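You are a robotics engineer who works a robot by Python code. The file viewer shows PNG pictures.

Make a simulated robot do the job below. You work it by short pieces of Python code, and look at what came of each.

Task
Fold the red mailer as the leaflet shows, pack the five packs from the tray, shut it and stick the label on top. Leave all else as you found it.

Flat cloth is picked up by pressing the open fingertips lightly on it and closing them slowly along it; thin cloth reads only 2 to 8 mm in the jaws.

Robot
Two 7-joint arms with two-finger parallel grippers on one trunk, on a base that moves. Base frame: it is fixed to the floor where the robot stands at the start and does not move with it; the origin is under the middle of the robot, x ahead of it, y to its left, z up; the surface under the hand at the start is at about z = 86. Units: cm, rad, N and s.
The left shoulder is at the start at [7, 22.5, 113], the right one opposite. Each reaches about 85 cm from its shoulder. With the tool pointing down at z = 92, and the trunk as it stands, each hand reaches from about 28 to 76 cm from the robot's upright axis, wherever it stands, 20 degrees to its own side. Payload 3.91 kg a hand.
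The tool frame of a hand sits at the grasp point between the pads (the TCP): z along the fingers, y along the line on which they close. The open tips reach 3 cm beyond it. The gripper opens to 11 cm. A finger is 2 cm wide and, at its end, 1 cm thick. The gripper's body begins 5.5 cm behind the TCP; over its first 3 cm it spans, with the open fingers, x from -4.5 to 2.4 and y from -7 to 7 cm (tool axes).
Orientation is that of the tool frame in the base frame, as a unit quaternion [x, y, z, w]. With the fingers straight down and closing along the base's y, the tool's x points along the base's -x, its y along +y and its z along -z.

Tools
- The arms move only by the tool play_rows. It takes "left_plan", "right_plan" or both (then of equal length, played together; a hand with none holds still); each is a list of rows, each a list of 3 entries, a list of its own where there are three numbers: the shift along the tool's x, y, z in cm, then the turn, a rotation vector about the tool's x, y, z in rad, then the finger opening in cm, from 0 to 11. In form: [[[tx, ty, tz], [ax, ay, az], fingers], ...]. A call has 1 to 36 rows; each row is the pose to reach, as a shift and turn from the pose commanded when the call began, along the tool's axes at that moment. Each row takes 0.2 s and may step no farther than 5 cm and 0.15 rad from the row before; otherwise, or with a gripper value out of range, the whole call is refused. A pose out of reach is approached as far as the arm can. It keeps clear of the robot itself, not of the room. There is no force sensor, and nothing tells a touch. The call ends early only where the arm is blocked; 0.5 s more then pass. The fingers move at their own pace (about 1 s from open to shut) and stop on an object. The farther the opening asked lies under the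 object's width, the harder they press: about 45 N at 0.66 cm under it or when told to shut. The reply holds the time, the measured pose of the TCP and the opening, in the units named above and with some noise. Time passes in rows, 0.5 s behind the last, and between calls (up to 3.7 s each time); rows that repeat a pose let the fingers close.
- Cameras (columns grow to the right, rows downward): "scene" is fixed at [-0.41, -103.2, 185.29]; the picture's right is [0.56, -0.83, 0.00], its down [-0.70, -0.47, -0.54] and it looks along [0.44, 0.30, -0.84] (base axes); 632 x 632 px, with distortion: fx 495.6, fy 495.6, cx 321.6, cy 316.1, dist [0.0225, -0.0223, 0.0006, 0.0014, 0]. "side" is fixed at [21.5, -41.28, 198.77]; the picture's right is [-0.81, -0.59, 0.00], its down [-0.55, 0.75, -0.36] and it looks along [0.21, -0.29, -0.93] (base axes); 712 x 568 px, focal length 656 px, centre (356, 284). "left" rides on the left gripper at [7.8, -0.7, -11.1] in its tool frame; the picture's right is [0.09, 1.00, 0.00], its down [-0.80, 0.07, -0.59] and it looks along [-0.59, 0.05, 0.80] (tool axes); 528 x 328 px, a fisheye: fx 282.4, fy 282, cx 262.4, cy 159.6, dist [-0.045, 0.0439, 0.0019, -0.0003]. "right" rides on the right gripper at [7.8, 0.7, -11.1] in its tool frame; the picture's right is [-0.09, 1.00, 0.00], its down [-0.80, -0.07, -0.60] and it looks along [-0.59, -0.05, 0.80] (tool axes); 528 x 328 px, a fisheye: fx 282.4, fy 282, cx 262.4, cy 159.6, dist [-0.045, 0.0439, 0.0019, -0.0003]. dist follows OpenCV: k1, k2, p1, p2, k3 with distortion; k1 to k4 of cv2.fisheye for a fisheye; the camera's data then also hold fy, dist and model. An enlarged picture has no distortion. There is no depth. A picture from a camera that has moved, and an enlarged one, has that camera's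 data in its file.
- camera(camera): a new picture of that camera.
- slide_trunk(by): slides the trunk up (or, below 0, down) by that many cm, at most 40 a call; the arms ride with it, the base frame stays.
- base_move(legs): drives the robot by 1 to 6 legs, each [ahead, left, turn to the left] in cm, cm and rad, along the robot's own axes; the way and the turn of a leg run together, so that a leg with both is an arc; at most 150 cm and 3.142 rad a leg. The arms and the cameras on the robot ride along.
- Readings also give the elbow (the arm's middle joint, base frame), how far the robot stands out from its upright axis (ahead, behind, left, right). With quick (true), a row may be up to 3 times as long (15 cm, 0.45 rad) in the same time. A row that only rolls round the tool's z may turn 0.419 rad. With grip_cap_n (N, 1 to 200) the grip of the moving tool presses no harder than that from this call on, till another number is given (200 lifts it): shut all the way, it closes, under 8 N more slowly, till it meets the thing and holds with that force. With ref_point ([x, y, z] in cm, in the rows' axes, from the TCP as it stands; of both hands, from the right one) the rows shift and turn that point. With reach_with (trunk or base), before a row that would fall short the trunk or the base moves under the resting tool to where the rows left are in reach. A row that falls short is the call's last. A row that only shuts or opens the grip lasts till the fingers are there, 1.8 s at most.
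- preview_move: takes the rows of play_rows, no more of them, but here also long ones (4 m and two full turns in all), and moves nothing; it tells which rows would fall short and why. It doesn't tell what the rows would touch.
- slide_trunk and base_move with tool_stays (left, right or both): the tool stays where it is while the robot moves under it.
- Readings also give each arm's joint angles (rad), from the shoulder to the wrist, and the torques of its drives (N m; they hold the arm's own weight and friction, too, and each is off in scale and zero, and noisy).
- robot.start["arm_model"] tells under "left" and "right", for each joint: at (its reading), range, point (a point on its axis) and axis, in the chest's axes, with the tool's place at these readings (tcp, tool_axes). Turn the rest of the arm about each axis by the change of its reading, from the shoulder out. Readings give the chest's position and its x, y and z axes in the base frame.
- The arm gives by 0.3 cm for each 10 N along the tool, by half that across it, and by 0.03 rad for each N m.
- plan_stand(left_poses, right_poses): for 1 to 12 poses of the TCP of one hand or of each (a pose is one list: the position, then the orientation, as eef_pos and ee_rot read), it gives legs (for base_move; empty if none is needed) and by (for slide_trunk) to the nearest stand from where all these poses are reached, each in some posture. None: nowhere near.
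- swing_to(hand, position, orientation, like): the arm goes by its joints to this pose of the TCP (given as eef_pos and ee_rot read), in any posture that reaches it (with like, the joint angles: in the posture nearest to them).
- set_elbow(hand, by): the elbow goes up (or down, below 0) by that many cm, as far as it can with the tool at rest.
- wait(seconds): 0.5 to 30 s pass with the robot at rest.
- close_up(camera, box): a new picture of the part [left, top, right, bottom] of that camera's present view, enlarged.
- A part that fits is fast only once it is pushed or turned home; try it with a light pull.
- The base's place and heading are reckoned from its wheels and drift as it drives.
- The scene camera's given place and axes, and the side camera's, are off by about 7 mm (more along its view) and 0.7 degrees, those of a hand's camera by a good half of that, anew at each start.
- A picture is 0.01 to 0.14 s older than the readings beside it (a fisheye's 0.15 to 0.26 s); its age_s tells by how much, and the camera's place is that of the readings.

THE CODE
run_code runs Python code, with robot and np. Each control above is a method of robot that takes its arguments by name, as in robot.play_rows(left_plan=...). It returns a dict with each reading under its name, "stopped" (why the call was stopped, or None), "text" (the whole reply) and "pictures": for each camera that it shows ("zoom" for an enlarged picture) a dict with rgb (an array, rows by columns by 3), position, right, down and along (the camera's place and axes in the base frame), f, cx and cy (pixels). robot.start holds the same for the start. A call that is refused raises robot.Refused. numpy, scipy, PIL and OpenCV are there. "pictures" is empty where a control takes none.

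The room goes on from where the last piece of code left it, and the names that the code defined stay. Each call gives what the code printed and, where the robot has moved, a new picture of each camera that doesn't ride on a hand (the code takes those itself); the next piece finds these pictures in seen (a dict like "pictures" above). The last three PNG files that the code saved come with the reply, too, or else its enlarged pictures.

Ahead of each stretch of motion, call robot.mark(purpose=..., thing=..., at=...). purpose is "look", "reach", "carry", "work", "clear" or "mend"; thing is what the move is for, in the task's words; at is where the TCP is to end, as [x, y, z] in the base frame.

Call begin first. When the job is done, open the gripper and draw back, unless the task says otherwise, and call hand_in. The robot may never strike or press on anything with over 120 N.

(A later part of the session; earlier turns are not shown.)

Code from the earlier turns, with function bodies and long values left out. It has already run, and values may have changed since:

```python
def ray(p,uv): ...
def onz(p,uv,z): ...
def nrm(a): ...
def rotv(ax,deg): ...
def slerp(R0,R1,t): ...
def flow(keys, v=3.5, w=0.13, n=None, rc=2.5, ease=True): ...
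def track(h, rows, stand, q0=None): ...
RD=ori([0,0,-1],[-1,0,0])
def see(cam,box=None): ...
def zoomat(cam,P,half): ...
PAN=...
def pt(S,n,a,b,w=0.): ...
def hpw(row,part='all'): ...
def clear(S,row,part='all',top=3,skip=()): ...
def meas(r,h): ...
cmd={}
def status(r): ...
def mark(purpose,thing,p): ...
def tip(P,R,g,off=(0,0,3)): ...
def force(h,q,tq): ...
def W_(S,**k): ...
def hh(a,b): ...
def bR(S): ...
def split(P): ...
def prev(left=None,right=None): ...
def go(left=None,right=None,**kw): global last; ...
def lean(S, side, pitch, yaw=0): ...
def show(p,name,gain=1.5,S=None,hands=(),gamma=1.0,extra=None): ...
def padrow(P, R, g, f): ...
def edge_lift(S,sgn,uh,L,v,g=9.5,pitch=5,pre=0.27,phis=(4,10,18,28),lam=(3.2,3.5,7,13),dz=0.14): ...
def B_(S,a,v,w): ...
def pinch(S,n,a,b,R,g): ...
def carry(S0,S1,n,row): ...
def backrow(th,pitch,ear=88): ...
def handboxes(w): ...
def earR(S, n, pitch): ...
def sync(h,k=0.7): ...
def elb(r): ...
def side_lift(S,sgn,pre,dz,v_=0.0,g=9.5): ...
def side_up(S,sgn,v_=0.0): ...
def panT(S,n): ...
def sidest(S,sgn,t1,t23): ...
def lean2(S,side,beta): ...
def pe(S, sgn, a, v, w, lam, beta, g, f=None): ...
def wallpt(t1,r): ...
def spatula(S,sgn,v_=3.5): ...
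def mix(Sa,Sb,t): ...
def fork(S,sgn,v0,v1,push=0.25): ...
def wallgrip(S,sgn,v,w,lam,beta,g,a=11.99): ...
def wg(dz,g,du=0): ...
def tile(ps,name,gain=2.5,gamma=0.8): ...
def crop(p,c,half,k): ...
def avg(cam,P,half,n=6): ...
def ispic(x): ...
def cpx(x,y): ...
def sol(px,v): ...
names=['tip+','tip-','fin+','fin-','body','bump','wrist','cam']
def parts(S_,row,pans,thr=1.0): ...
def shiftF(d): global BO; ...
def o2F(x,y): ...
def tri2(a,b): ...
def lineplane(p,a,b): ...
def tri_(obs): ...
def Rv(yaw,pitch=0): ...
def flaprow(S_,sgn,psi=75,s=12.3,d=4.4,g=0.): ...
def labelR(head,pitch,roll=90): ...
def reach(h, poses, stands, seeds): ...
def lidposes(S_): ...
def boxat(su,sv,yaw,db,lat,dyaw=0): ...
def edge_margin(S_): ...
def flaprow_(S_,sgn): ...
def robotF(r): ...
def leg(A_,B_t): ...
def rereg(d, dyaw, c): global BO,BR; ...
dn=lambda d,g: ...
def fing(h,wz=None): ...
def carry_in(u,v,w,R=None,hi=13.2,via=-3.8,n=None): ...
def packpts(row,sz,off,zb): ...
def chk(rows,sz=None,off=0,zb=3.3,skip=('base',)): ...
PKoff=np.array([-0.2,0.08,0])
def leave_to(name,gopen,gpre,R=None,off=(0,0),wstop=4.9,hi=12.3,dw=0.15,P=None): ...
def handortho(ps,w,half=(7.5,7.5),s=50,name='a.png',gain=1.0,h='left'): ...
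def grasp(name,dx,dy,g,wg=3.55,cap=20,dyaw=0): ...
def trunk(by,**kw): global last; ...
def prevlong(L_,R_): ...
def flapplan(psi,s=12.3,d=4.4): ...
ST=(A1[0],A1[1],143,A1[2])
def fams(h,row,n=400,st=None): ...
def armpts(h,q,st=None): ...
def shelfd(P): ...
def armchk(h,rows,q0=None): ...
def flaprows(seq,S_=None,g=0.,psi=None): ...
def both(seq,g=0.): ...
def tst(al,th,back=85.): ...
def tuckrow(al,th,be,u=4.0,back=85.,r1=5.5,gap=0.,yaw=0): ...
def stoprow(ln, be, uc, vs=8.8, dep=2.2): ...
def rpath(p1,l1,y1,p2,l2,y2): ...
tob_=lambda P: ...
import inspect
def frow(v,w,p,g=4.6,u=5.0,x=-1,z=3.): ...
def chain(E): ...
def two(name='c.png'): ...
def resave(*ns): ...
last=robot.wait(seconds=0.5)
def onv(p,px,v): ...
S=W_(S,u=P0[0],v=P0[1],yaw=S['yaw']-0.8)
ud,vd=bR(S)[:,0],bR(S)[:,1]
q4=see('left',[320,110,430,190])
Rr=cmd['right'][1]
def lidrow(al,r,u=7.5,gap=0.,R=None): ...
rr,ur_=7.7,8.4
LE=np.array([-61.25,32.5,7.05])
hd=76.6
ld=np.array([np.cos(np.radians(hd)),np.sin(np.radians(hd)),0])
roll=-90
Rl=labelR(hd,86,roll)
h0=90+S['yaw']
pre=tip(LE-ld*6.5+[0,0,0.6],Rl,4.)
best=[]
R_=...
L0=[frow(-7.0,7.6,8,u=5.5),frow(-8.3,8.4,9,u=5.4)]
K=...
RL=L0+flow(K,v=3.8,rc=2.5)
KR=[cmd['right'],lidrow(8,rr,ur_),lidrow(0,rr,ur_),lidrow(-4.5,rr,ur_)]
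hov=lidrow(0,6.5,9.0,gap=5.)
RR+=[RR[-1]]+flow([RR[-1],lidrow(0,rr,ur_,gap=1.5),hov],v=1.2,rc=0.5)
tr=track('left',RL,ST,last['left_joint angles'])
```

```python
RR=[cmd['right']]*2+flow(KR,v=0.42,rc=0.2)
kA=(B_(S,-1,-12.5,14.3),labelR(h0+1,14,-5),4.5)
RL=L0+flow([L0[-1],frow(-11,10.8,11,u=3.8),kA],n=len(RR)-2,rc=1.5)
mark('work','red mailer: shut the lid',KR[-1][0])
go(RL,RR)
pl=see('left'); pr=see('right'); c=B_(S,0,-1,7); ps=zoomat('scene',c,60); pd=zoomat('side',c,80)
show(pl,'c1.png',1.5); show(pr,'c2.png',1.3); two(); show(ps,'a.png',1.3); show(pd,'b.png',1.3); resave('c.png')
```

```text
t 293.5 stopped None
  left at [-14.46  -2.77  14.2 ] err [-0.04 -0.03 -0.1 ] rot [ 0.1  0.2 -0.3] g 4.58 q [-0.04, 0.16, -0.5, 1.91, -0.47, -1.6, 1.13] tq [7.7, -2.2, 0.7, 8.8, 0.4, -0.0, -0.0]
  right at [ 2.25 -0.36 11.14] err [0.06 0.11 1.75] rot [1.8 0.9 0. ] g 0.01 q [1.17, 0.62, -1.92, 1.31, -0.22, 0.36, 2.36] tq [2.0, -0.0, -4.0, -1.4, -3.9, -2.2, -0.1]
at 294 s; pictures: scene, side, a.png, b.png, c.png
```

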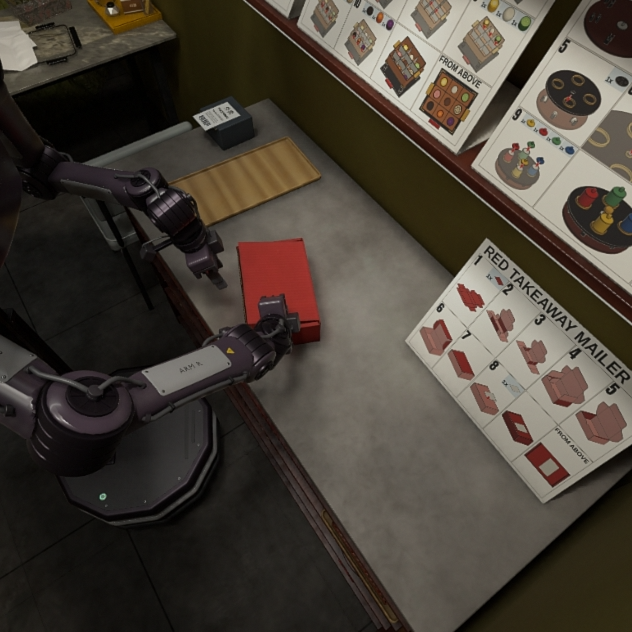

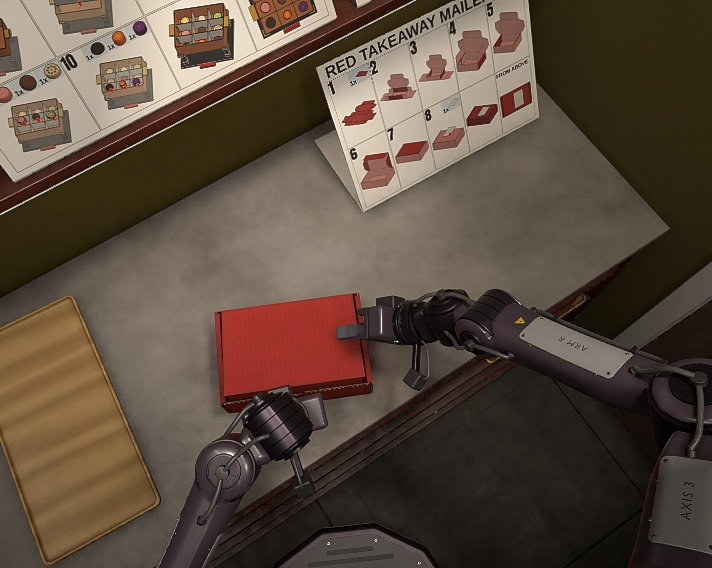

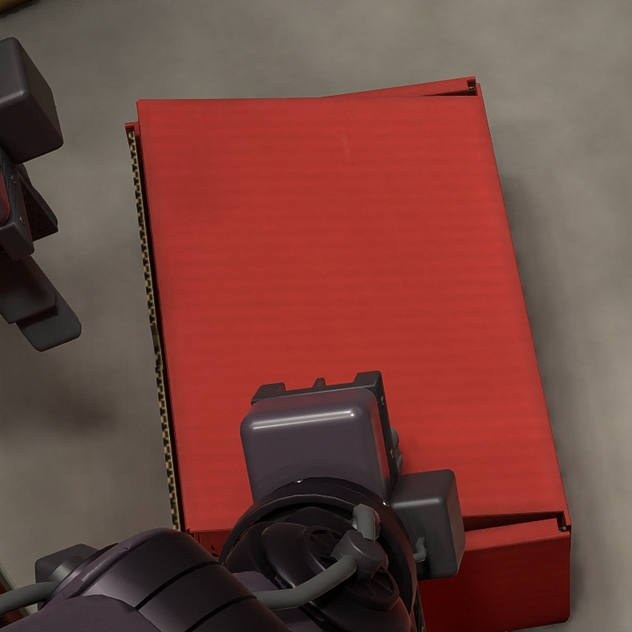

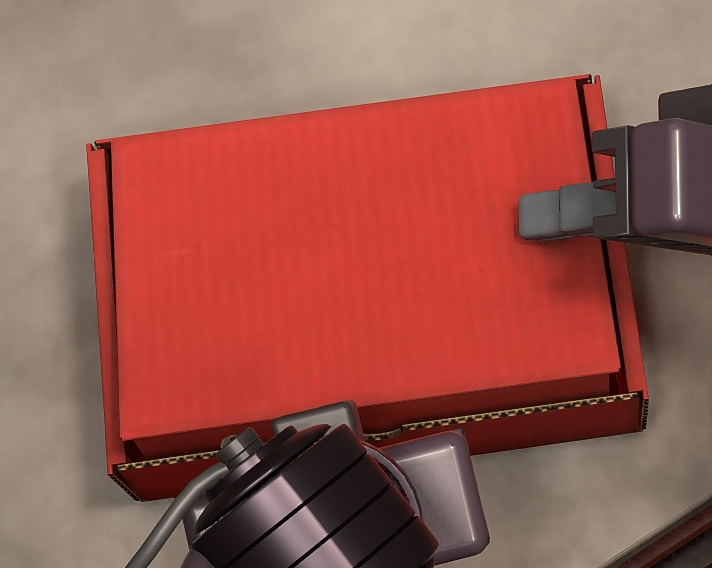

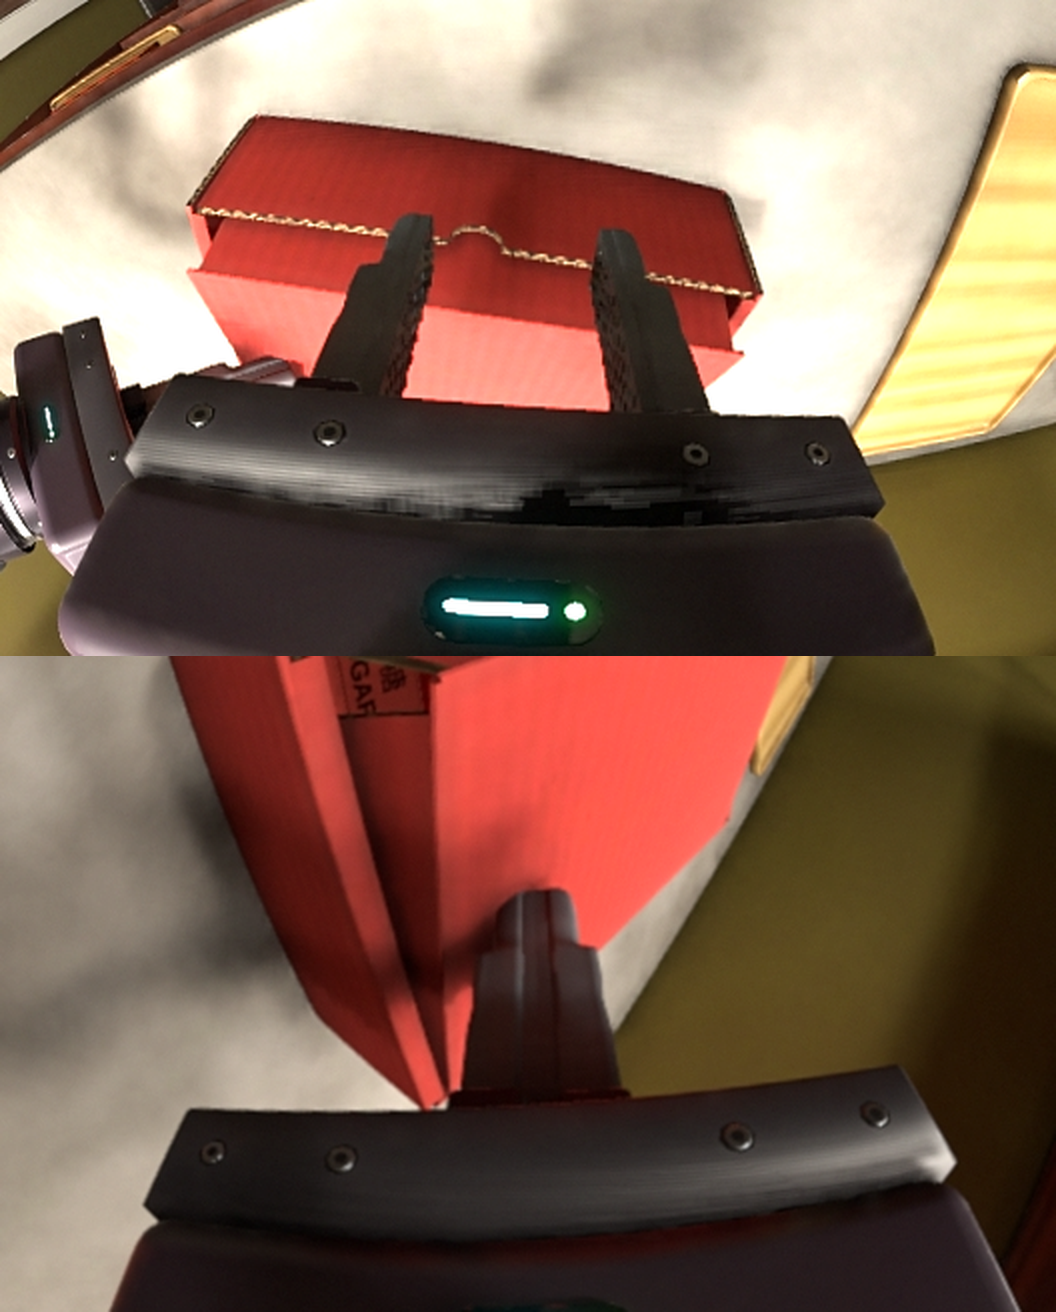

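```python
print(force('right',last['right_joint angles'],np.array(last['right_joint torques'])-[11.2,-0.9,5.3,2.6,0.4,0.8,0.0]))
for nm,o in [('lidFL',[(ps,(137,100)),(pd,(121,440))]),('lidFR',[(ps,(186,532)),(pd,(620,371))]),('lidBL',[(ps,(482,95)),(pd,(112,142))]),('lidBR',[(ps,(563,512)),(pd,(577,78))]),('wallFL',[(ps,(125,124)),(pd,(107,473))])]:
    P,r_=tri_(o); print(nm,np.round(tob_(P),2),r_)
qa=see('right',[140,0,240,70]); show(qa,'a.png',2.5,gamma=0.9)
qb=see('left',[205,95,285,155]); qc=see('left',[85,90,145,150]); qd=see('left',[330,130,390,190]); tile([qc,qb,qd],'b.png',1.6,1)
qe=zoomat('side',B_(S,-8,-7,7),22); qf=zoomat('side',B_(S,9,-7,7),22); tile([qe,qf],'c.png',1.6,1)
```

```text
(array([ -2.5,   4.5, -25.6]), array([-0.7,  0.3,  0.5,  0. ,  0.8,  0.2,  0.1]))
lidFL [-11.02  -7.34  10.  ] [0.02, 0.02]
lidFR [11.48 -7.59  9.96] [0.01, 0.01]
lidBL [-10.92   7.92   7.1 ] [0.11, 0.11]
lidBR [11.74  7.58  7.34] [0.02, 0.02]
wallFL [-12.26  -8.14   7.11] [0.02, 0.02]
at 294 s; pictures: a.png, b.png, c.png
```

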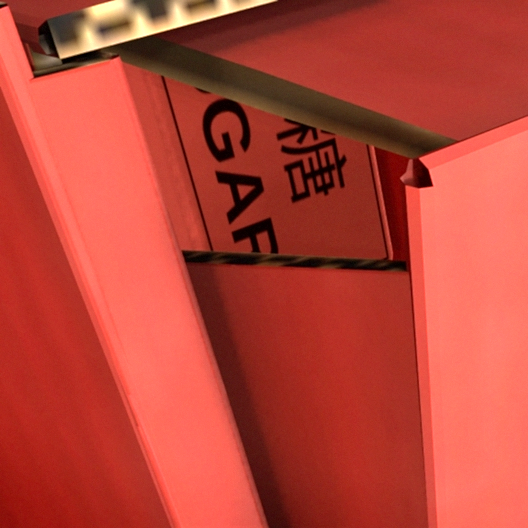

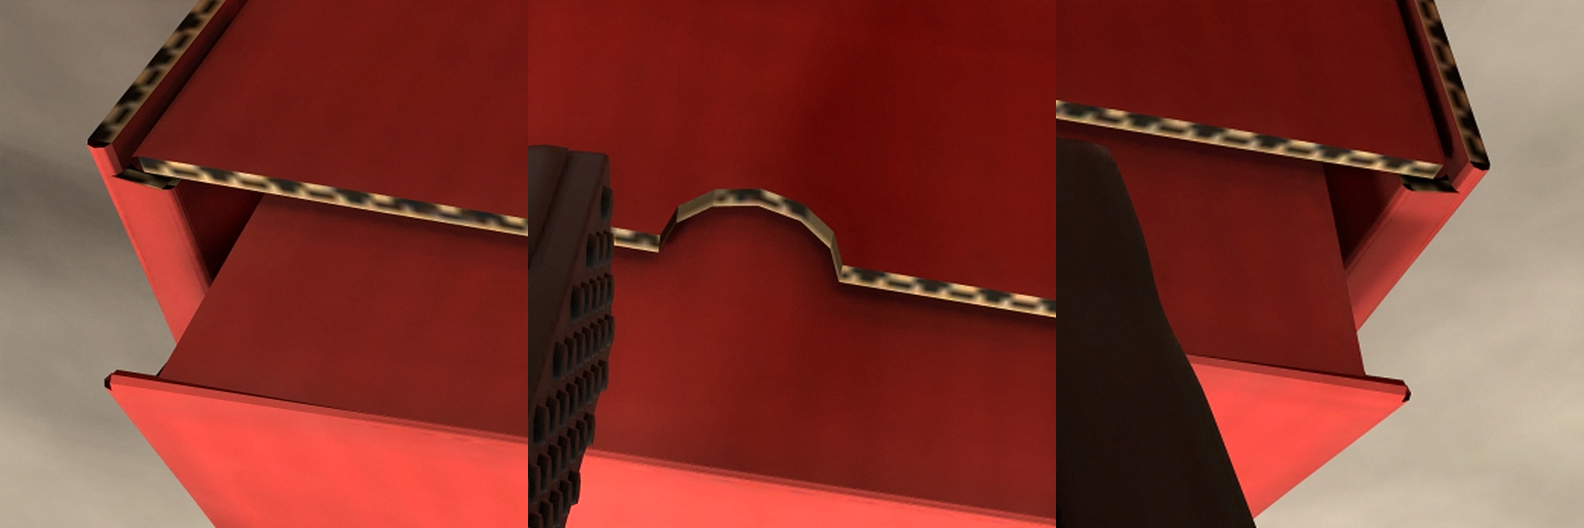

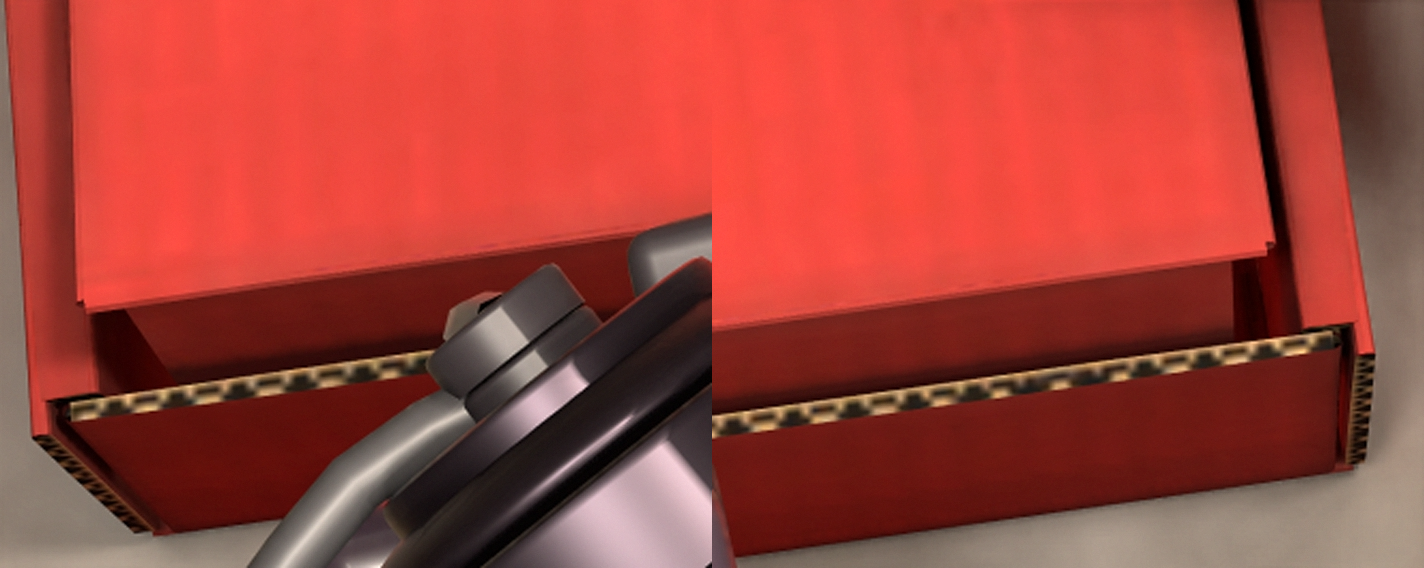

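```python
def onu(p,px,u):
    o=tob_(p['position']); d=bR(S).T@ray(p,np.array(px,float)); return o+d*(u-o[0])/d[0]
def plane(p,a,b):
    o=tob_(p['position']); n_=np.cross(bR(S).T@ray(p,np.array(a,float)),bR(S).T@ray(p,np.array(b,float))); return nrm(n_),o
print('wall ends',np.round(tob_(onz(qc,(140,168),7.12)),2),np.round(tob_(onz(qd,(1440-1056,177),7.12)),2))
for du in (0,0.1,-0.1):
    print(du,'R',[np.round(onu(qc,px,10.7+du),2).tolist() for px in [(262,197),(160,372)]],'L',[np.round(onu(qd,px,-10.7+du),2).tolist() for px in [(1325-1056,168),(1365-1056,372)]])
print('side',[np.round(onu(qe,px,-10.45),2).tolist() for px in [(127,312),(165,368)]])
print(np.round(tob_(qa['position']),1))
for w_ in (0.9,):
    print('sugar',[np.round(tob_(onz(qa,px,w_)),2).tolist() for px in [(163,78),(210,248),(369,146),(392,255)]])
print('tuck right edge',[np.round(onu(qa,px,10.9),2).tolist() for px in [(155,38),(450,142),(110,48),(410,158)]])
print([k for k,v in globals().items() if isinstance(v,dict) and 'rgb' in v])
print(PKoff); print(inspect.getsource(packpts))
```

```text
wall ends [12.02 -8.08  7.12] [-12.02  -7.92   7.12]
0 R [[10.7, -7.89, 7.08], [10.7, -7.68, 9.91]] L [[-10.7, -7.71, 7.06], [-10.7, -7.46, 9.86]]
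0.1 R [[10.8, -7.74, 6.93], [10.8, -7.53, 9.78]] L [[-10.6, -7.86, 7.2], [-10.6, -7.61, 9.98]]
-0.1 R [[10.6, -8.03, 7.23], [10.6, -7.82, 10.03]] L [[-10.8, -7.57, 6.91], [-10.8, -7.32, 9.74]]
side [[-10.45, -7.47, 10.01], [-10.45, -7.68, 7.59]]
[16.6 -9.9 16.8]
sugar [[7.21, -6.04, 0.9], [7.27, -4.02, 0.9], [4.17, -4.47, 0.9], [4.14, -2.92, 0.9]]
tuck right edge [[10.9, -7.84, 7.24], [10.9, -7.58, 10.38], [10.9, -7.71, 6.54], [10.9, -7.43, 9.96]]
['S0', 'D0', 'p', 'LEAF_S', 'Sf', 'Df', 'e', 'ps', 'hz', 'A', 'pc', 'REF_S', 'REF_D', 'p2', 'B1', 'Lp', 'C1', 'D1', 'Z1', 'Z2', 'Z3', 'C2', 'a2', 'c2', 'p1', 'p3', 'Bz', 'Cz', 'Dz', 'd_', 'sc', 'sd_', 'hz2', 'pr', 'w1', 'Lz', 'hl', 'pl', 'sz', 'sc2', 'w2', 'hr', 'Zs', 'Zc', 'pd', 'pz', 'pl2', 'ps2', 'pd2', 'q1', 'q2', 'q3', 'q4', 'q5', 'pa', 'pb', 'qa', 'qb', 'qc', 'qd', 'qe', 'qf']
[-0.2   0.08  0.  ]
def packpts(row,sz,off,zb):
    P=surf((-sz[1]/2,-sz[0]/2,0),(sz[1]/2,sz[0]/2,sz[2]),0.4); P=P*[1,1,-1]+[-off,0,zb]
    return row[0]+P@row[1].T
at 294 s; pictures: none, as the robot has not moved
```

```python
print('PANCAKES centre',np.round(tob_(onz(q4,(268,280),3.0)),2),'onion centre',np.round(tob_(onz(q4,(122,305),3.9)),2))
RsL=lean2(S,50,12); RsR=lean2(S,-50,12)
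def siderow(h,phi,sq,v0=-5.0,w0=4.3,dw=0.):
    sg=-1 if h=='left' else 1; R=RsL if h=='left' else RsR
    C=np.array([[x,y,3.] for x in (-1,1) for y in (-1,1)]); c_=C[np.argmin(sg*(C@R.T@ud))]
    d=np.array([v0-8.2,w0+0.23]); f=np.radians(phi); v_,w_=8.2+d[0]*np.cos(f)+d[1]*np.sin(f),-0.23-d[0]*np.sin(f)+d[1]*np.cos(f)
    return tip(B_(S,sg*(12.6-sq)+(0.1 if h=='right' else 0),v_,w_+dw),R,0.,c_)
S10=tst(10,96,90)
KL=[cmd['left'],(B_(S,-15,-10.5,13),slerp(cmd['left'][1],RsL,0.65),1.5),siderow('left',0,-2.0,dw=2.),siderow('left',0,-1.0)]
m=meas(last,'right')
KR=[cmd['right'],(m[0]+[0,0,1.2],Rr,0),(siderow('right',0,-1.8,dw=6.0)[0]+vd*1.0,RsR,0),siderow('right',0,-1.8,dw=2.),siderow('right',0,-1.0)]
RL=flow(KL,n=12,rc=1.5); RR=flow(KR,n=12,rc=1.0)
SL=[siderow('left',0,s_) for s_ in (-0.3,0.3,0.7)]; SR=[siderow('right',0,s_) for s_ in (-0.3,0.3,0.7)]
ph=[50*(0.6*t_+0.4*(3*t_**2-2*t_**3)) for t_ in np.arange(1,13)/12]
TL=[siderow('left',f,0.7) for f in ph]; TR=[siderow('right',f,0.7) for f in ph]
prev(RL+SL+TL,RR+SR+TR); print(armchk('left',RL+SL+TL)); print(armchk('right',RR+SR+TR))
for a,b in zip(RL,RR): print(clear(S10,a,top=2),clear(S10,b,top=2))
```

```text
PANCAKES centre [-5.58 -2.82  3.  ] onion centre [-2.28 -2.63  3.9 ]
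27 rows: left hand would fall short: row 4, 5, 6, 7, 8, 9, 10 (row 4: the arm would meet the robot's body; short by 2.2 cm and 0.087 rad; another posture of the arm reaches the last pose; with reach_with the robot looks for a place from which the rows are in reach)
[(30.1, 0.45), (28.8, 0.41), (27.5, 0.25), (26.2, 0.03), (25.1, 0.02), (24.0, 0.03), (23.3, 0.05), (22.9, 0.04), (22.1, 0.05), (21.9, 0.07), (22.4, 0.09), (23.2, 0.08), (23.3, 0.06), (23.3, 0.05), (23.3, 0.04), (22.7, 0.05), (22.0, 0.06), (21.2, 0.06), (20.4, 0.07), (19.5, 0.07), (18.5, 0.08), (17.6, 0.09), (16.6, 0.1), (15.7, 0.1), (14.8, 0.11), (14.1, 0.12), (13.6, 0.12)]
[(34.6, 0.65), (33.9, 0.65), (34.2, 0.66), (35.4, 0.68), (36.6, 0.71), (37.9, 0.73), (39.3, 0.74), (40.4, 0.74), (41.5, 0.75), (42.4, 0.75), (43.1, 0.76), (43.6, 0.78), (43.4, 0.78), (43.2, 0.78), (43.1, 0.78), (42.5, 0.78), (41.8, 0.79), (40.9, 0.79), (39.9, 0.79), (38.8, 0.79), (37.7, 0.78), (36.6, 0.77), (35.5, 0.76), (34.4, 0.76), (33.5, 0.75), (32.7, 0.75), (32.0, 0.75)]
[('tuck', 3.49), ('lid', 3.56)] [('lid', 0.0), ('fR', 0.22)]
[('tuck', 3.31), ('lid', 3.38)] [('lid', 0.09), ('fR', 1.39)]
[('tuck', 2.94), ('lid', 3.05)] [('lid', 0.51), ('fR', 1.41)]
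[('tuck', 2.55), ('lid', 2.67)] [('lid', 0.28), ('fR', 0.42)]
[('tuck', 2.21), ('lid', 2.32)] [('fR', 0.88), ('lid', 0.88)]
[('tuck', 2.23), ('lid', 2.26)] [('fR', 1.75), ('lid', 1.77)]
[('lid', 2.03), ('tuck', 2.3)] [('fR', 2.79), ('lid', 2.86)]
[('lid', 1.7), ('fL', 1.74)] [('wR', 2.78), ('sR', 2.79)]
[('sL', 1.41), ('wL', 1.42)] [('wR', 1.98), ('sR', 2.05)]
[('wL', 1.49), ('sL', 1.62)] [('wR', 1.82), ('sR', 2.01)]
[('wL', 1.63), ('eFL', 2.06)] [('wR', 1.54), ('eFR', 1.97)]
[('wL', 1.04), ('eFL', 1.43)] [('wR', 1.14), ('eFR', 1.53)]
at 294 s; pictures: scene, side
```

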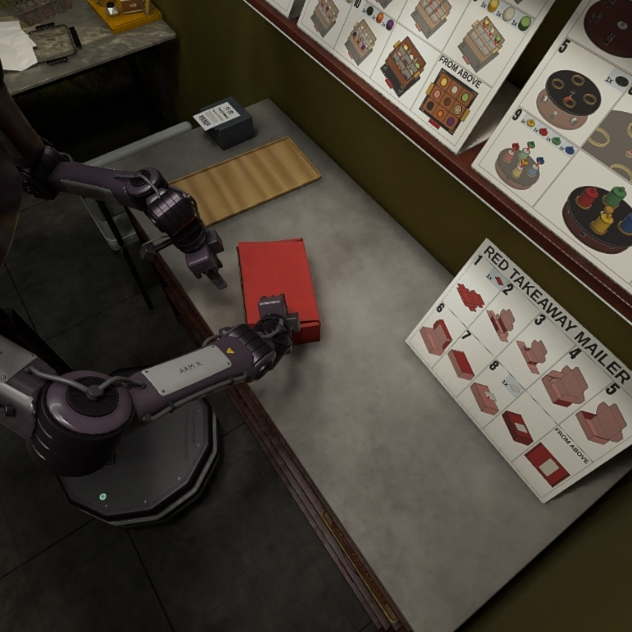

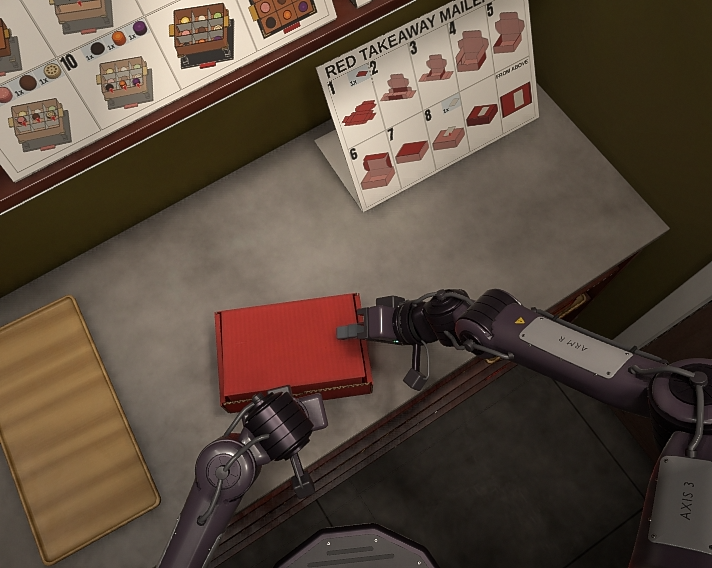

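```python
res=[]
for sd in (25,35,45):
  for be in (5,20,35,50):
    for ro in (0,-30,-60):
        RsL=bR(S)@rotv([1,0,0],be)@rotv([0,1,0],-sd)@RD@rotv([0,0,1],ro)
        KL=[cmd['left'],(B_(S,-15,-10.5,13),slerp(cmd['left'][1],RsL,0.65),1.5),siderow('left',0,-2.0,dw=2.),siderow('left',0,0)]
        rows=flow(KL,n=8,rc=1.5)+[siderow('left',f,0) for f in (17,34,50)]
        tr=track('left',rows,ST,last['left_joint angles']); mg=min(t_[2] for t_ in tr)
        row=siderow('left',0,0); ins=[]
        for nm,(lo,hi) in zip(names,handboxes(0)):
            P=np.array([tob_(p_) for p_ in row[0]+np.array([[x,y,z] for x in (lo[0],hi[0]) for y in (lo[1],hi[1]) for z in (lo[2],hi[2])])@row[1].T]); ins.append(round(-12.6-P[:,0].max(),1))
        res.append((mg,sd,be,ro)); print(sd,be,ro,round(mg,2),np.round(tr[7][0],1),ins[2:])
```

```text
25 5 0 0.02 [ 0.2 -0.4  0.4  1.5  0.7 -1.6 -1. ] [np.float64(2.0), np.float64(0.6), np.float64(-0.8), np.float64(2.9), np.float64(2.8), np.float64(4.7)]
25 5 -30 0.02 [ 0.2 -0.4  0.5  1.5  0.2 -1.6 -0.1] [np.float64(1.8), np.float64(0.6), np.float64(-0.8), np.float64(4.5), np.float64(1.8), np.float64(0.6)]
25 5 -60 0.02 [ 0.2 -0.4  0.5  1.5  0.5 -1.6  0.2] [np.float64(1.4), np.float64(0.8), np.float64(0.3), np.float64(5.9), np.float64(1.8), np.float64(-2.2)]
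25 20 0 0.02 [-0.  -0.   0.4  1.5 -1.1 -1.   0.7] [np.float64(2.0), np.float64(0.6), np.float64(-0.8), np.float64(2.9), np.float64(2.8), np.float64(4.7)]
25 20 -30 0.02 [ 0.  -0.1  0.5  1.5 -1.1 -1.1  1.1] [np.float64(1.8), np.float64(0.6), np.float64(-0.8), np.float64(4.5), np.float64(1.8), np.float64(0.6)]
25 20 -60 0.02 [ 0.4 -0.4  0.6  1.4  1.4 -1.6 -0.9] [np.float64(1.4), np.float64(0.8), np.float64(0.3), np.float64(5.9), np.float64(1.8), np.float64(-2.2)]
25 35 0 0.49 [-0.2  0.4 -0.1  1.7 -0.7 -0.5  0.8] [np.float64(2.0), np.float64(0.6), np.float64(-0.8), np.float64(2.9), np.float64(2.8), np.float64(4.7)]
25 35 -30 0.27 [-0.2  0.1  0.2  1.6 -0.8 -0.6  1.1] [np.float64(1.8), np.float64(0.6), np.float64(-0.8), np.float64(4.5), np.float64(1.8), np.float64(0.6)]
25 35 -60 0.03 [-0.2 -0.1  0.4  1.6 -0.9 -0.8  1.3] [np.float64(1.4), np.float64(0.8), np.float64(0.3), np.float64(5.9), np.float64(1.8), np.float64(-2.2)]
25 50 0 0.46 [-0.3  0.6 -0.4  1.7 -0.2 -0.2  0.8] [np.float64(2.0), np.float64(0.6), np.float64(-0.8), np.float64(2.9), np.float64(2.8), np.float64(4.7)]
25 50 -30 0.47 [-0.3  0.3 -0.1  1.6 -0.5 -0.3  1.1] [np.float64(1.8), np.float64(0.6), np.float64(-0.8), np.float64(4.5), np.float64(1.8), np.float64(0.6)]
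25 50 -60 0.35 [-0.3  0.1  0.2  1.6 -0.7 -0.3  1.3] [np.float64(1.4), np.float64(0.8), np.float64(0.3), np.float64(5.9), np.float64(1.8), np.float64(-2.2)]
35 5 0 0.02 [ 0.4 -0.4  0.6  1.3  1.  -1.7 -1.5] [np.float64(2.3), np.float64(1.0), np.float64(0.9), np.float64(4.2), np.float64(5.0), np.float64(6.7)]
35 5 -30 0.02 [ 0.4 -0.4  0.6  1.3  0.9 -1.7 -0.8] [np.float64(2.1), np.float64(1.0), np.float64(0.9), np.float64(5.7), np.float64(4.1), np.float64(3.0)]
35 5 -60 0.02 [ 0.4 -0.4  0.7  1.3  0.8 -1.7 -0.3] [np.float64(1.8), np.float64(1.2), np.float64(1.9), np.float64(7.0), np.float64(4.1), np.float64(0.5)]
35 20 0 0.02 [ 0.3 -0.3  0.9  1.3 -1.3 -1.3  0.4] [np.float64(2.3), np.float64(1.0), np.float64(0.9), np.float64(4.2), np.float64(5.0), np.float64(6.7)]
35 20 -30 0.02 [ 1.2 -0.4  2.   1.3  1.3 -0.8 -2.3] [np.float64(2.1), np.float64(1.0), np.float64(0.9), np.float64(5.7), np.float64(4.1), np.float64(3.0)]
35 20 -60 0.02 [ 0.6 -0.4  1.   1.2  1.4 -1.6 -1.2] [np.float64(1.8), np.float64(1.2), np.float64(1.9), np.float64(7.0), np.float64(4.1), np.float64(0.5)]
35 35 0 0.28 [-0.1  0.3  0.1  1.5 -1.  -0.4  0.7] [np.float64(2.3), np.float64(1.0), np.float64(0.9), np.float64(4.2), np.float64(5.0), np.float64(6.7)]
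35 35 -30 0.05 [-0.1  0.   0.4  1.4 -1.1 -0.6  1. ] [np.float64(2.1), np.float64(1.0), np.float64(0.9), np.float64(5.7), np.float64(4.1), np.float64(3.0)]
35 35 -60 0.02 [-0.1  0.1  0.3  1.4 -1.1 -0.5  1.6] [np.float64(1.8), np.float64(1.2), np.float64(1.9), np.float64(7.0), np.float64(4.1), np.float64(0.5)]
35 50 0 0.47 [-0.2  0.5 -0.2  1.5 -0.5 -0.   0.7] [np.float64(2.3), np.float64(1.0), np.float64(0.9), np.float64(4.2), np.float64(5.0), np.float64(6.7)]
35 50 -30 0.47 [-0.2  0.4  0.   1.5 -0.7 -0.1  1.1] [np.float64(2.1), np.float64(1.0), np.float64(0.9), np.float64(5.7), np.float64(4.1), np.float64(3.0)]
35 50 -60 0.13 [-0.2 -0.   0.4  1.4 -1.  -0.4  1.2] [np.float64(1.8), np.float64(1.2), np.float64(1.9), np.float64(7.0), np.float64(4.1), np.float64(0.5)]
45 5 0 0.02 [ 0.4 -0.3  0.8  1.2  1.  -1.8 -1.5] [np.float64(2.5), np.float64(1.4), np.float64(2.6), np.float64(5.4), np.float64(7.1), np.float64(8.6)]
45 5 -30 0.02 [ 0.5 -0.3  0.8  1.1  0.9 -1.7 -1. ] [np.float64(2.3), np.float64(1.4), np.float64(2.6), np.float64(6.7), np.float64(6.3), np.float64(5.4)]
45 5 -60 0.05 [ 0.5 -0.3  0.8  1.2  0.9 -1.8 -0.4] [np.float64(2.1), np.float64(1.5), np.float64(3.5), np.float64(7.8), np.float64(6.3), np.float64(3.2)]
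45 20 0 0.02 [ 0.1  0.5 -0.1  1.2 -1.2 -0.2  1. ] [np.float64(2.5), np.float64(1.4), np.float64(2.6), np.float64(5.4), np.float64(7.1), np.float64(8.6)]
45 20 -30 0.02 [ 0.6 -0.4  1.1  1.2  1.2 -1.6 -1.6] [np.float64(2.3), np.float64(1.4), np.float64(2.6), np.float64(6.7), np.float64(6.3), np.float64(5.4)]
45 20 -60 0.02 [ 0.6 -0.4  1.1  1.2  1.2 -1.6 -1.1] [np.float64(2.1), np.float64(1.5), np.float64(3.5), np.float64(7.8), np.float64(6.3), np.float64(3.2)]
45 35 0 0.08 [-0.   0.3  0.2  1.3 -1.2 -0.3  0.6] [np.float64(2.5), np.float64(1.4), np.float64(2.6), np.float64(5.4), np.float64(7.1), np.float64(8.6)]
45 35 -30 0.02 [ 0.   0.3  0.1  1.3 -1.2 -0.2  1.2] [np.float64(2.3), np.float64(1.4), np.float64(2.6), np.float64(6.7), np.float64(6.3), np.float64(5.4)]
45 35 -60 0.02 [-0.   0.4  0.1  1.3 -1.1 -0.2  1.8] [np.float64(2.1), np.float64(1.5), np.float64(3.5), np.float64(7.8), np.float64(6.3), np.float64(3.2)]
45 50 0 0.49 [-0.1  0.5 -0.2  1.3 -0.7  0.2  0.6] [np.float64(2.5), np.float64(1.4), np.float64(2.6), np.float64(5.4), np.float64(7.1), np.float64(8.6)]
45 50 -30 0.22 [-0.1  0.3  0.2  1.3 -1.  -0.1  0.9] [np.float64(2.3), np.float64(1.4), np.float64(2.6), np.float64(6.7), np.float64(6.3), np.float64(5.4)]
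45 50 -60 0.02 [-0.1  0.2  0.3  1.2 -1.1 -0.1  1.3] [np.float64(2.1), np.float64(1.5), np.float64(3.5), np.float64(7.8), np.float64(6.3), np.float64(3.2)]
at 294 s; pictures: none, as the robot has not moved
```

```python
RsL=bR(S)@rotv([1,0,0],46)@rotv([0,1,0],-38)@RD@rotv([0,0,1],-10)
W0=4.7
sr=lambda h,phi,sq,dw=0.: siderow(h,phi,sq,w0=W0,dw=dw)
KL=[cmd['left'],(B_(S,-14,-12,13),slerp(cmd['left'][1],RsL,0.65),1.5),sr('left',0,-2.0,2.),sr('left',0,-1.0)]
KR=[(m[0]+[0,0,0.8],Rr,0),(m[0]+[0,0,2.0]+ud*1.5,Rr,0),(sr('right',0,-1.8,6.0)[0]+vd*1.5,RsR,0),sr('right',0,-1.8,2.),sr('right',0,-1.0)]
RL=flow(KL,n=12,rc=1.5); RR=[KR[0]]+flow(KR,n=11,rc=1.0)
SL=[sr('left',0,s_) for s_ in (-0.3,0.3,0.7)]; SR=[sr('right',0,s_) for s_ in (-0.3,0.3,0.7)]
TL=[sr('left',f,0.7) for f in ph]; TR=[sr('right',f,0.7) for f in ph]
prev(RL+SL+TL,RR+SR+TR); print(armchk('left',RL+SL+TL))
for a,b in zip(RL,RR): print(clear(S10,a,top=2),clear(S10,b,top=2))
P=hpw(SL[-1]); i=np.argmin(P[:,2]); print('lowest',np.round(P[i],1),'u range',np.round([P[:,0].min(),P[:,0].max()],1))
def tilted(phi):
    T_=W_(S10,tilt=-phi); d=B_(S,0,8.2,-0.23)-pt(T_,'base',0,8.2,-0.23); return W_(T_,u=T_['u']+d[0],v=T_['v']+d[1],w=d[2])
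for f in (0,25,50): print(f,parts(tilted(f),sr('left',f,0),[n for n in PAN],1.0),parts(tilted(f),sr('right',f,0),[n for n in PAN],1.0))
```

```text
27 rows: every row is in reach
[(31.0, 0.48), (30.8, 0.52), (30.5, 0.49), (30.3, 0.47), (30.0, 0.48), (29.9, 0.49), (29.7, 0.54), (29.4, 0.62), (29.1, 0.63), (28.8, 0.65), (29.3, 0.67), (30.4, 0.7), (30.7, 0.71), (30.9, 0.72), (31.0, 0.73), (30.4, 0.72), (29.7, 0.71), (28.7, 0.7), (27.7, 0.69), (26.6, 0.69), (25.4, 0.68), (24.3, 0.66), (23.2, 0.65), (22.2, 0.63), (21.2, 0.63), (20.5, 0.62), (19.9, 0.61)]
[('tuck', 3.6), ('lid', 3.67)] [('lid', 0.27), ('fR', 1.57)]
[('tuck', 3.49), ('lid', 3.59)] [('lid', 0.92), ('fR', 1.69)]
[('tuck', 3.16), ('lid', 3.27)] [('lid', 1.27), ('fR', 1.44)]
[('tuck', 2.84), ('lid', 2.95)] [('lid', 1.2), ('fR', 1.26)]
[('tuck', 2.64), ('lid', 2.67)] [('fR', 1.83), ('lid', 1.84)]
[('lid', 2.78), ('tuck', 2.91)] [('fR', 2.53), ('lid', 2.55)]
[('lid', 2.65), ('tuck', 2.8)] [('fR', 3.17), ('lid', 3.23)]
[('lid', 1.52), ('fL', 1.93)] [('wR', 2.87), ('sR', 2.88)]
[('sL', 1.25), ('wL', 1.3)] [('wR', 2.04), ('sR', 2.11)]
[('wL', 1.39), ('sL', 1.5)] [('wR', 1.8), ('sR', 1.94)]
[('wL', 1.6), ('sL', 1.88)] [('wR', 1.5), ('eFR', 1.93)]
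[('wL', 1.03), ('eFL', 1.43)] [('wR', 1.13), ('eFR', 1.53)]
lowest [-19.1  11.4   3.6] u range [-42.4 -17.5]
0 [('tip+', 'wL', 0.82), ('tip-', 'eFL', 0.43), ('tip-', 'wL', 0.03), ('tip-', 'iL', 0.67)] [('tip+', 'eFR', 0.53), ('tip+', 'wR', 0.13), ('tip+', 'iR', 0.77), ('tip-', 'wR', 0.79)]
25 [('tip+', 'wL', 0.81), ('tip-', 'eFL', 0.43), ('tip-', 'wL', 0.03), ('tip-', 'sL', 0.74), ('tip-', 'iL', 0.67)] [('tip+', 'eFR', 0.53), ('tip+', 'wR', 0.13), ('tip+', 'iR', 0.77), ('tip-', 'wR', 0.79)]
50 [('tip+', 'wL', 0.81), ('tip-', 'eFL', 0.43), ('tip-', 'wL', 0.03), ('tip-', 'sL', 0.58), ('tip-', 'iL', 0.67)] [('tip+', 'eFR', 0.53), ('tip+', 'wR', 0.13), ('tip+', 'sR', 0.92), ('tip+', 'iR', 0.77), ('tip-', 'wR', 0.78)]
at 294 s; pictures: scene, side
```

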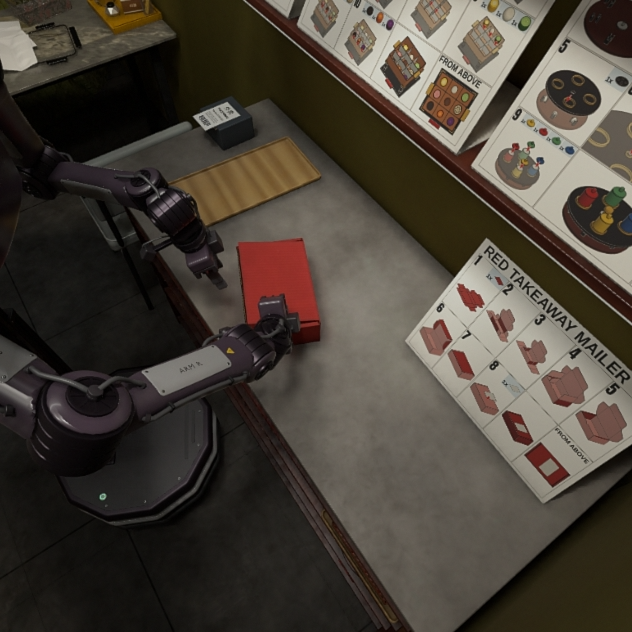

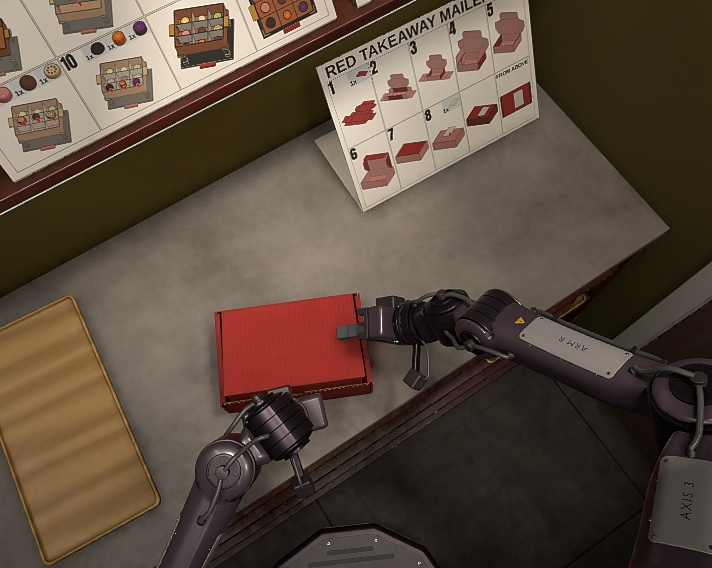

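```python
SQ=0.85
SL=[sr('left',0,s_) for s_ in (-0.3,0.35,SQ)]; SR=[sr('right',0,s_) for s_ in (-0.3,0.35,SQ)]
mark('mend','red mailer: take it by both side walls, to slide the packs back from under the front flap',SL[-1][0])
go(RL+SL,RR+SR)
for h in cmd: print(h,np.round(bR(S).T@(meas(last,h)[0]-cmd[h][0]),2))
pl=see('left'); pr=see('right'); ps=zoomat('scene',c,70); pd=zoomat('side',c,95)
show(pl,'c1.png',1.5); show(pr,'c2.png',1.3); two(); show(ps,'a.png',1.3); show(pd,'b.png',1.3); resave('c.png')
```

```text
t 296.9 stopped None
  left at [-21.04  11.43   6.32] err [-0.35  0.36 -0.11] rot [ 0.2  0.  -0.2] g 0.0 q [-0.17, 0.22, 0.22, 1.46, -0.97, -0.25, 0.65] tq [6.6, -0.2, -1.8, 9.0, -1.8, 1.4, -0.0]
  right at [ 3.07 -6.93  6.15] err [ 0.16 -0.41  0.2 ] rot [-0.3 -0.1 -0.5] g 0.01 q [1.06, 0.73, -1.97, 1.34, -0.1, 0.38, 2.3] tq [11.7, -2.9, 6.6, 4.3, 1.6, 1.0, 0.1]
left [-0.5   0.06 -0.11]
right [ 0.38 -0.22  0.2 ]
at 297 s; pictures: scene, side, a.png, b.png, c.png
```

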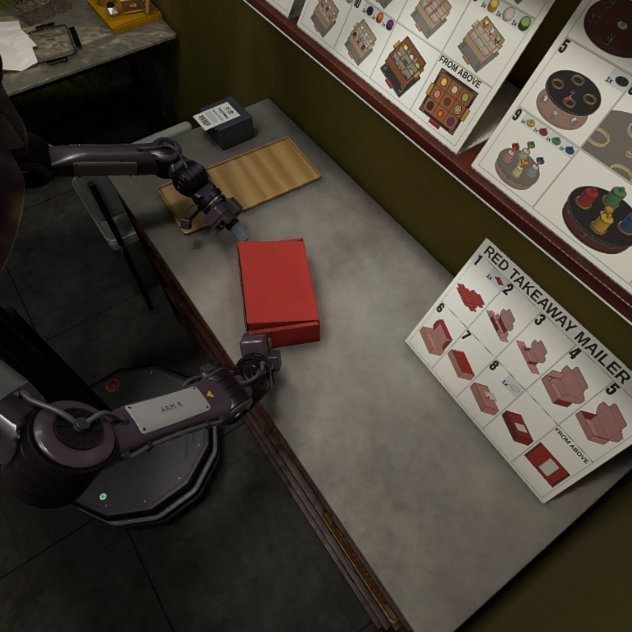

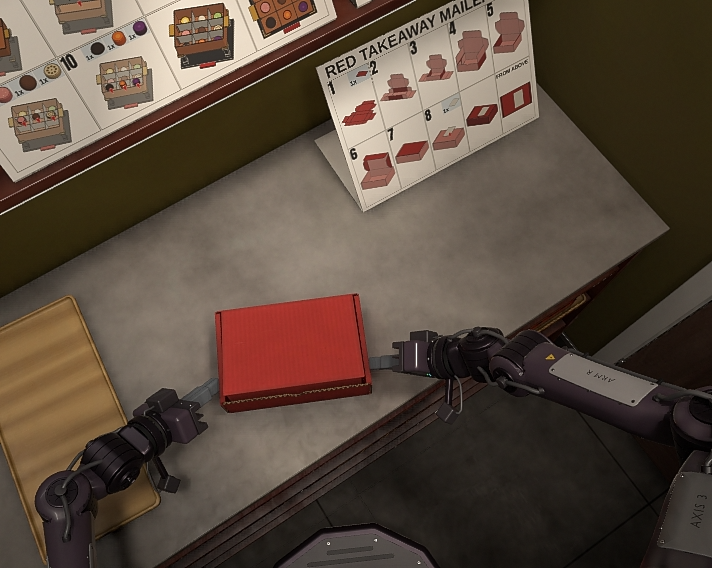

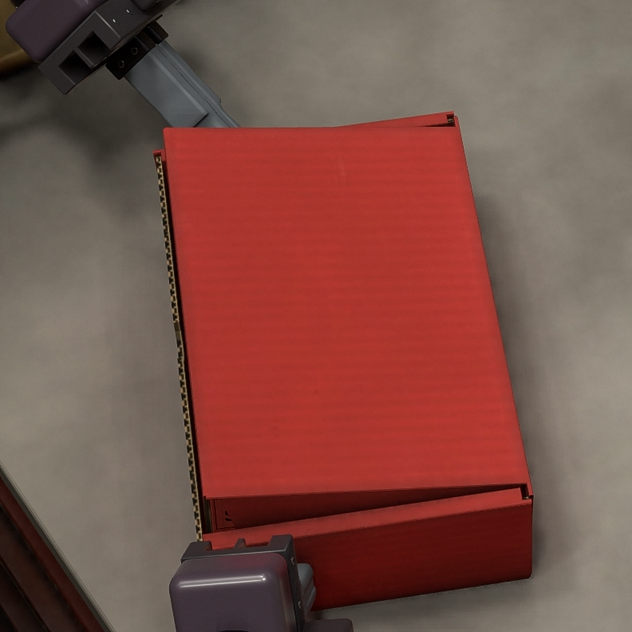

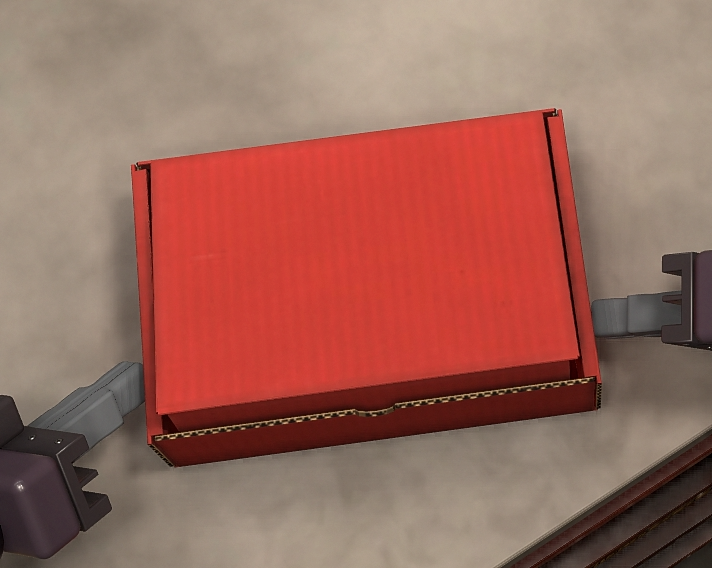

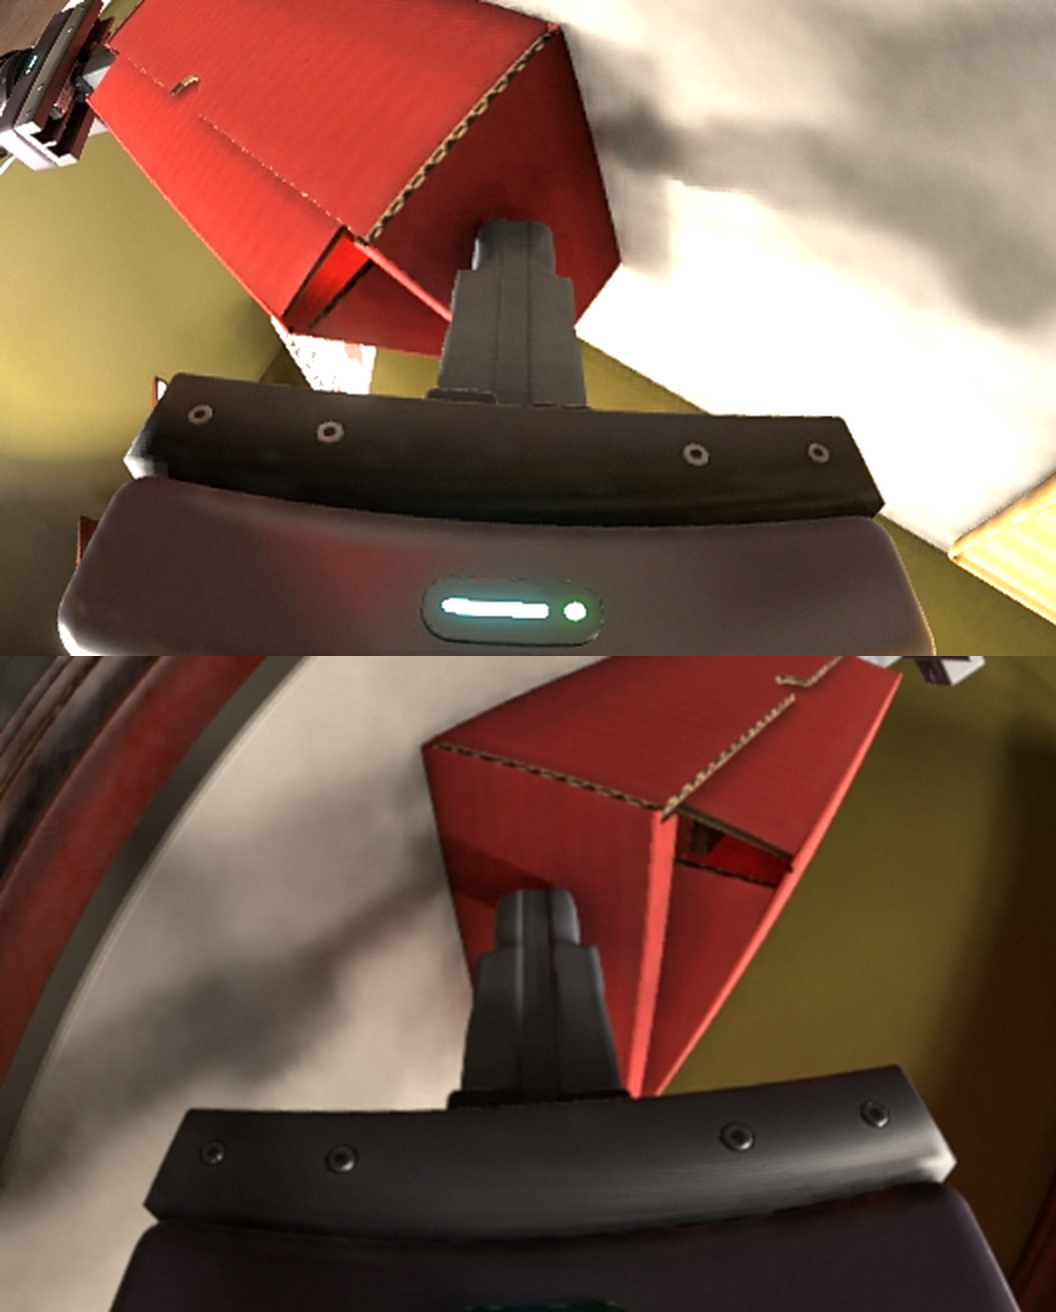

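```python
g0=see('right',[330,70,400,125]); s0=zoomat('scene',B_(S,10,-6,8),14)
SQ=1.1
TL=[sr('left',0,SQ)]+[sr('left',f,SQ) for f in ph]; TR=[sr('right',0,SQ)]+[sr('right',f,SQ) for f in ph]
mark('mend','red mailer: tip its front up so the packs slide back',TL[-1][0])
go(TL,TR)
for h in cmd: print(h,np.round(bR(S).T@(meas(last,h)[0]-cmd[h][0]),2))
pl=see('left'); pr=see('right'); c2=B_(S,0,3,9); ps=zoomat('scene',c2,75); pd=zoomat('side',c2,95)
show(pl,'c1.png',1.5); show(pr,'c2.png',1.3); two(); tile([ps,g0],'a.png',1.5,1); show(pd,'b.png',1.3,S=tilted(50)); resave('c.png')
```

```text
t 300.0 stopped None
  left at [-15.7   17.94  14.48] err [-0.51  0.39 -0.3 ] rot [0.2 0.3 0.2] g 0.0 q [0.07, 0.25, 0.2, 1.48, -1.07, -0.4, 0.86] tq [11.3, -1.3, -2.7, 10.3, -1.8, 2.6, 0.0]
  right at [ 8.38 -0.21 14.06] err [ 0.37 -0.48 -0.24] rot [-0.8 -0.4 -0.4] g 0.01 q [1.25, 0.68, -1.91, 1.26, -0.28, 0.48, 2.38] tq [14.8, -4.6, 9.4, 5.1, 2.8, 1.6, 0.1]
left [-0.64 -0.02 -0.3 ]
right [ 0.59 -0.15 -0.24]
at 300 s; pictures: scene, side, a.png, b.png, c.png
```

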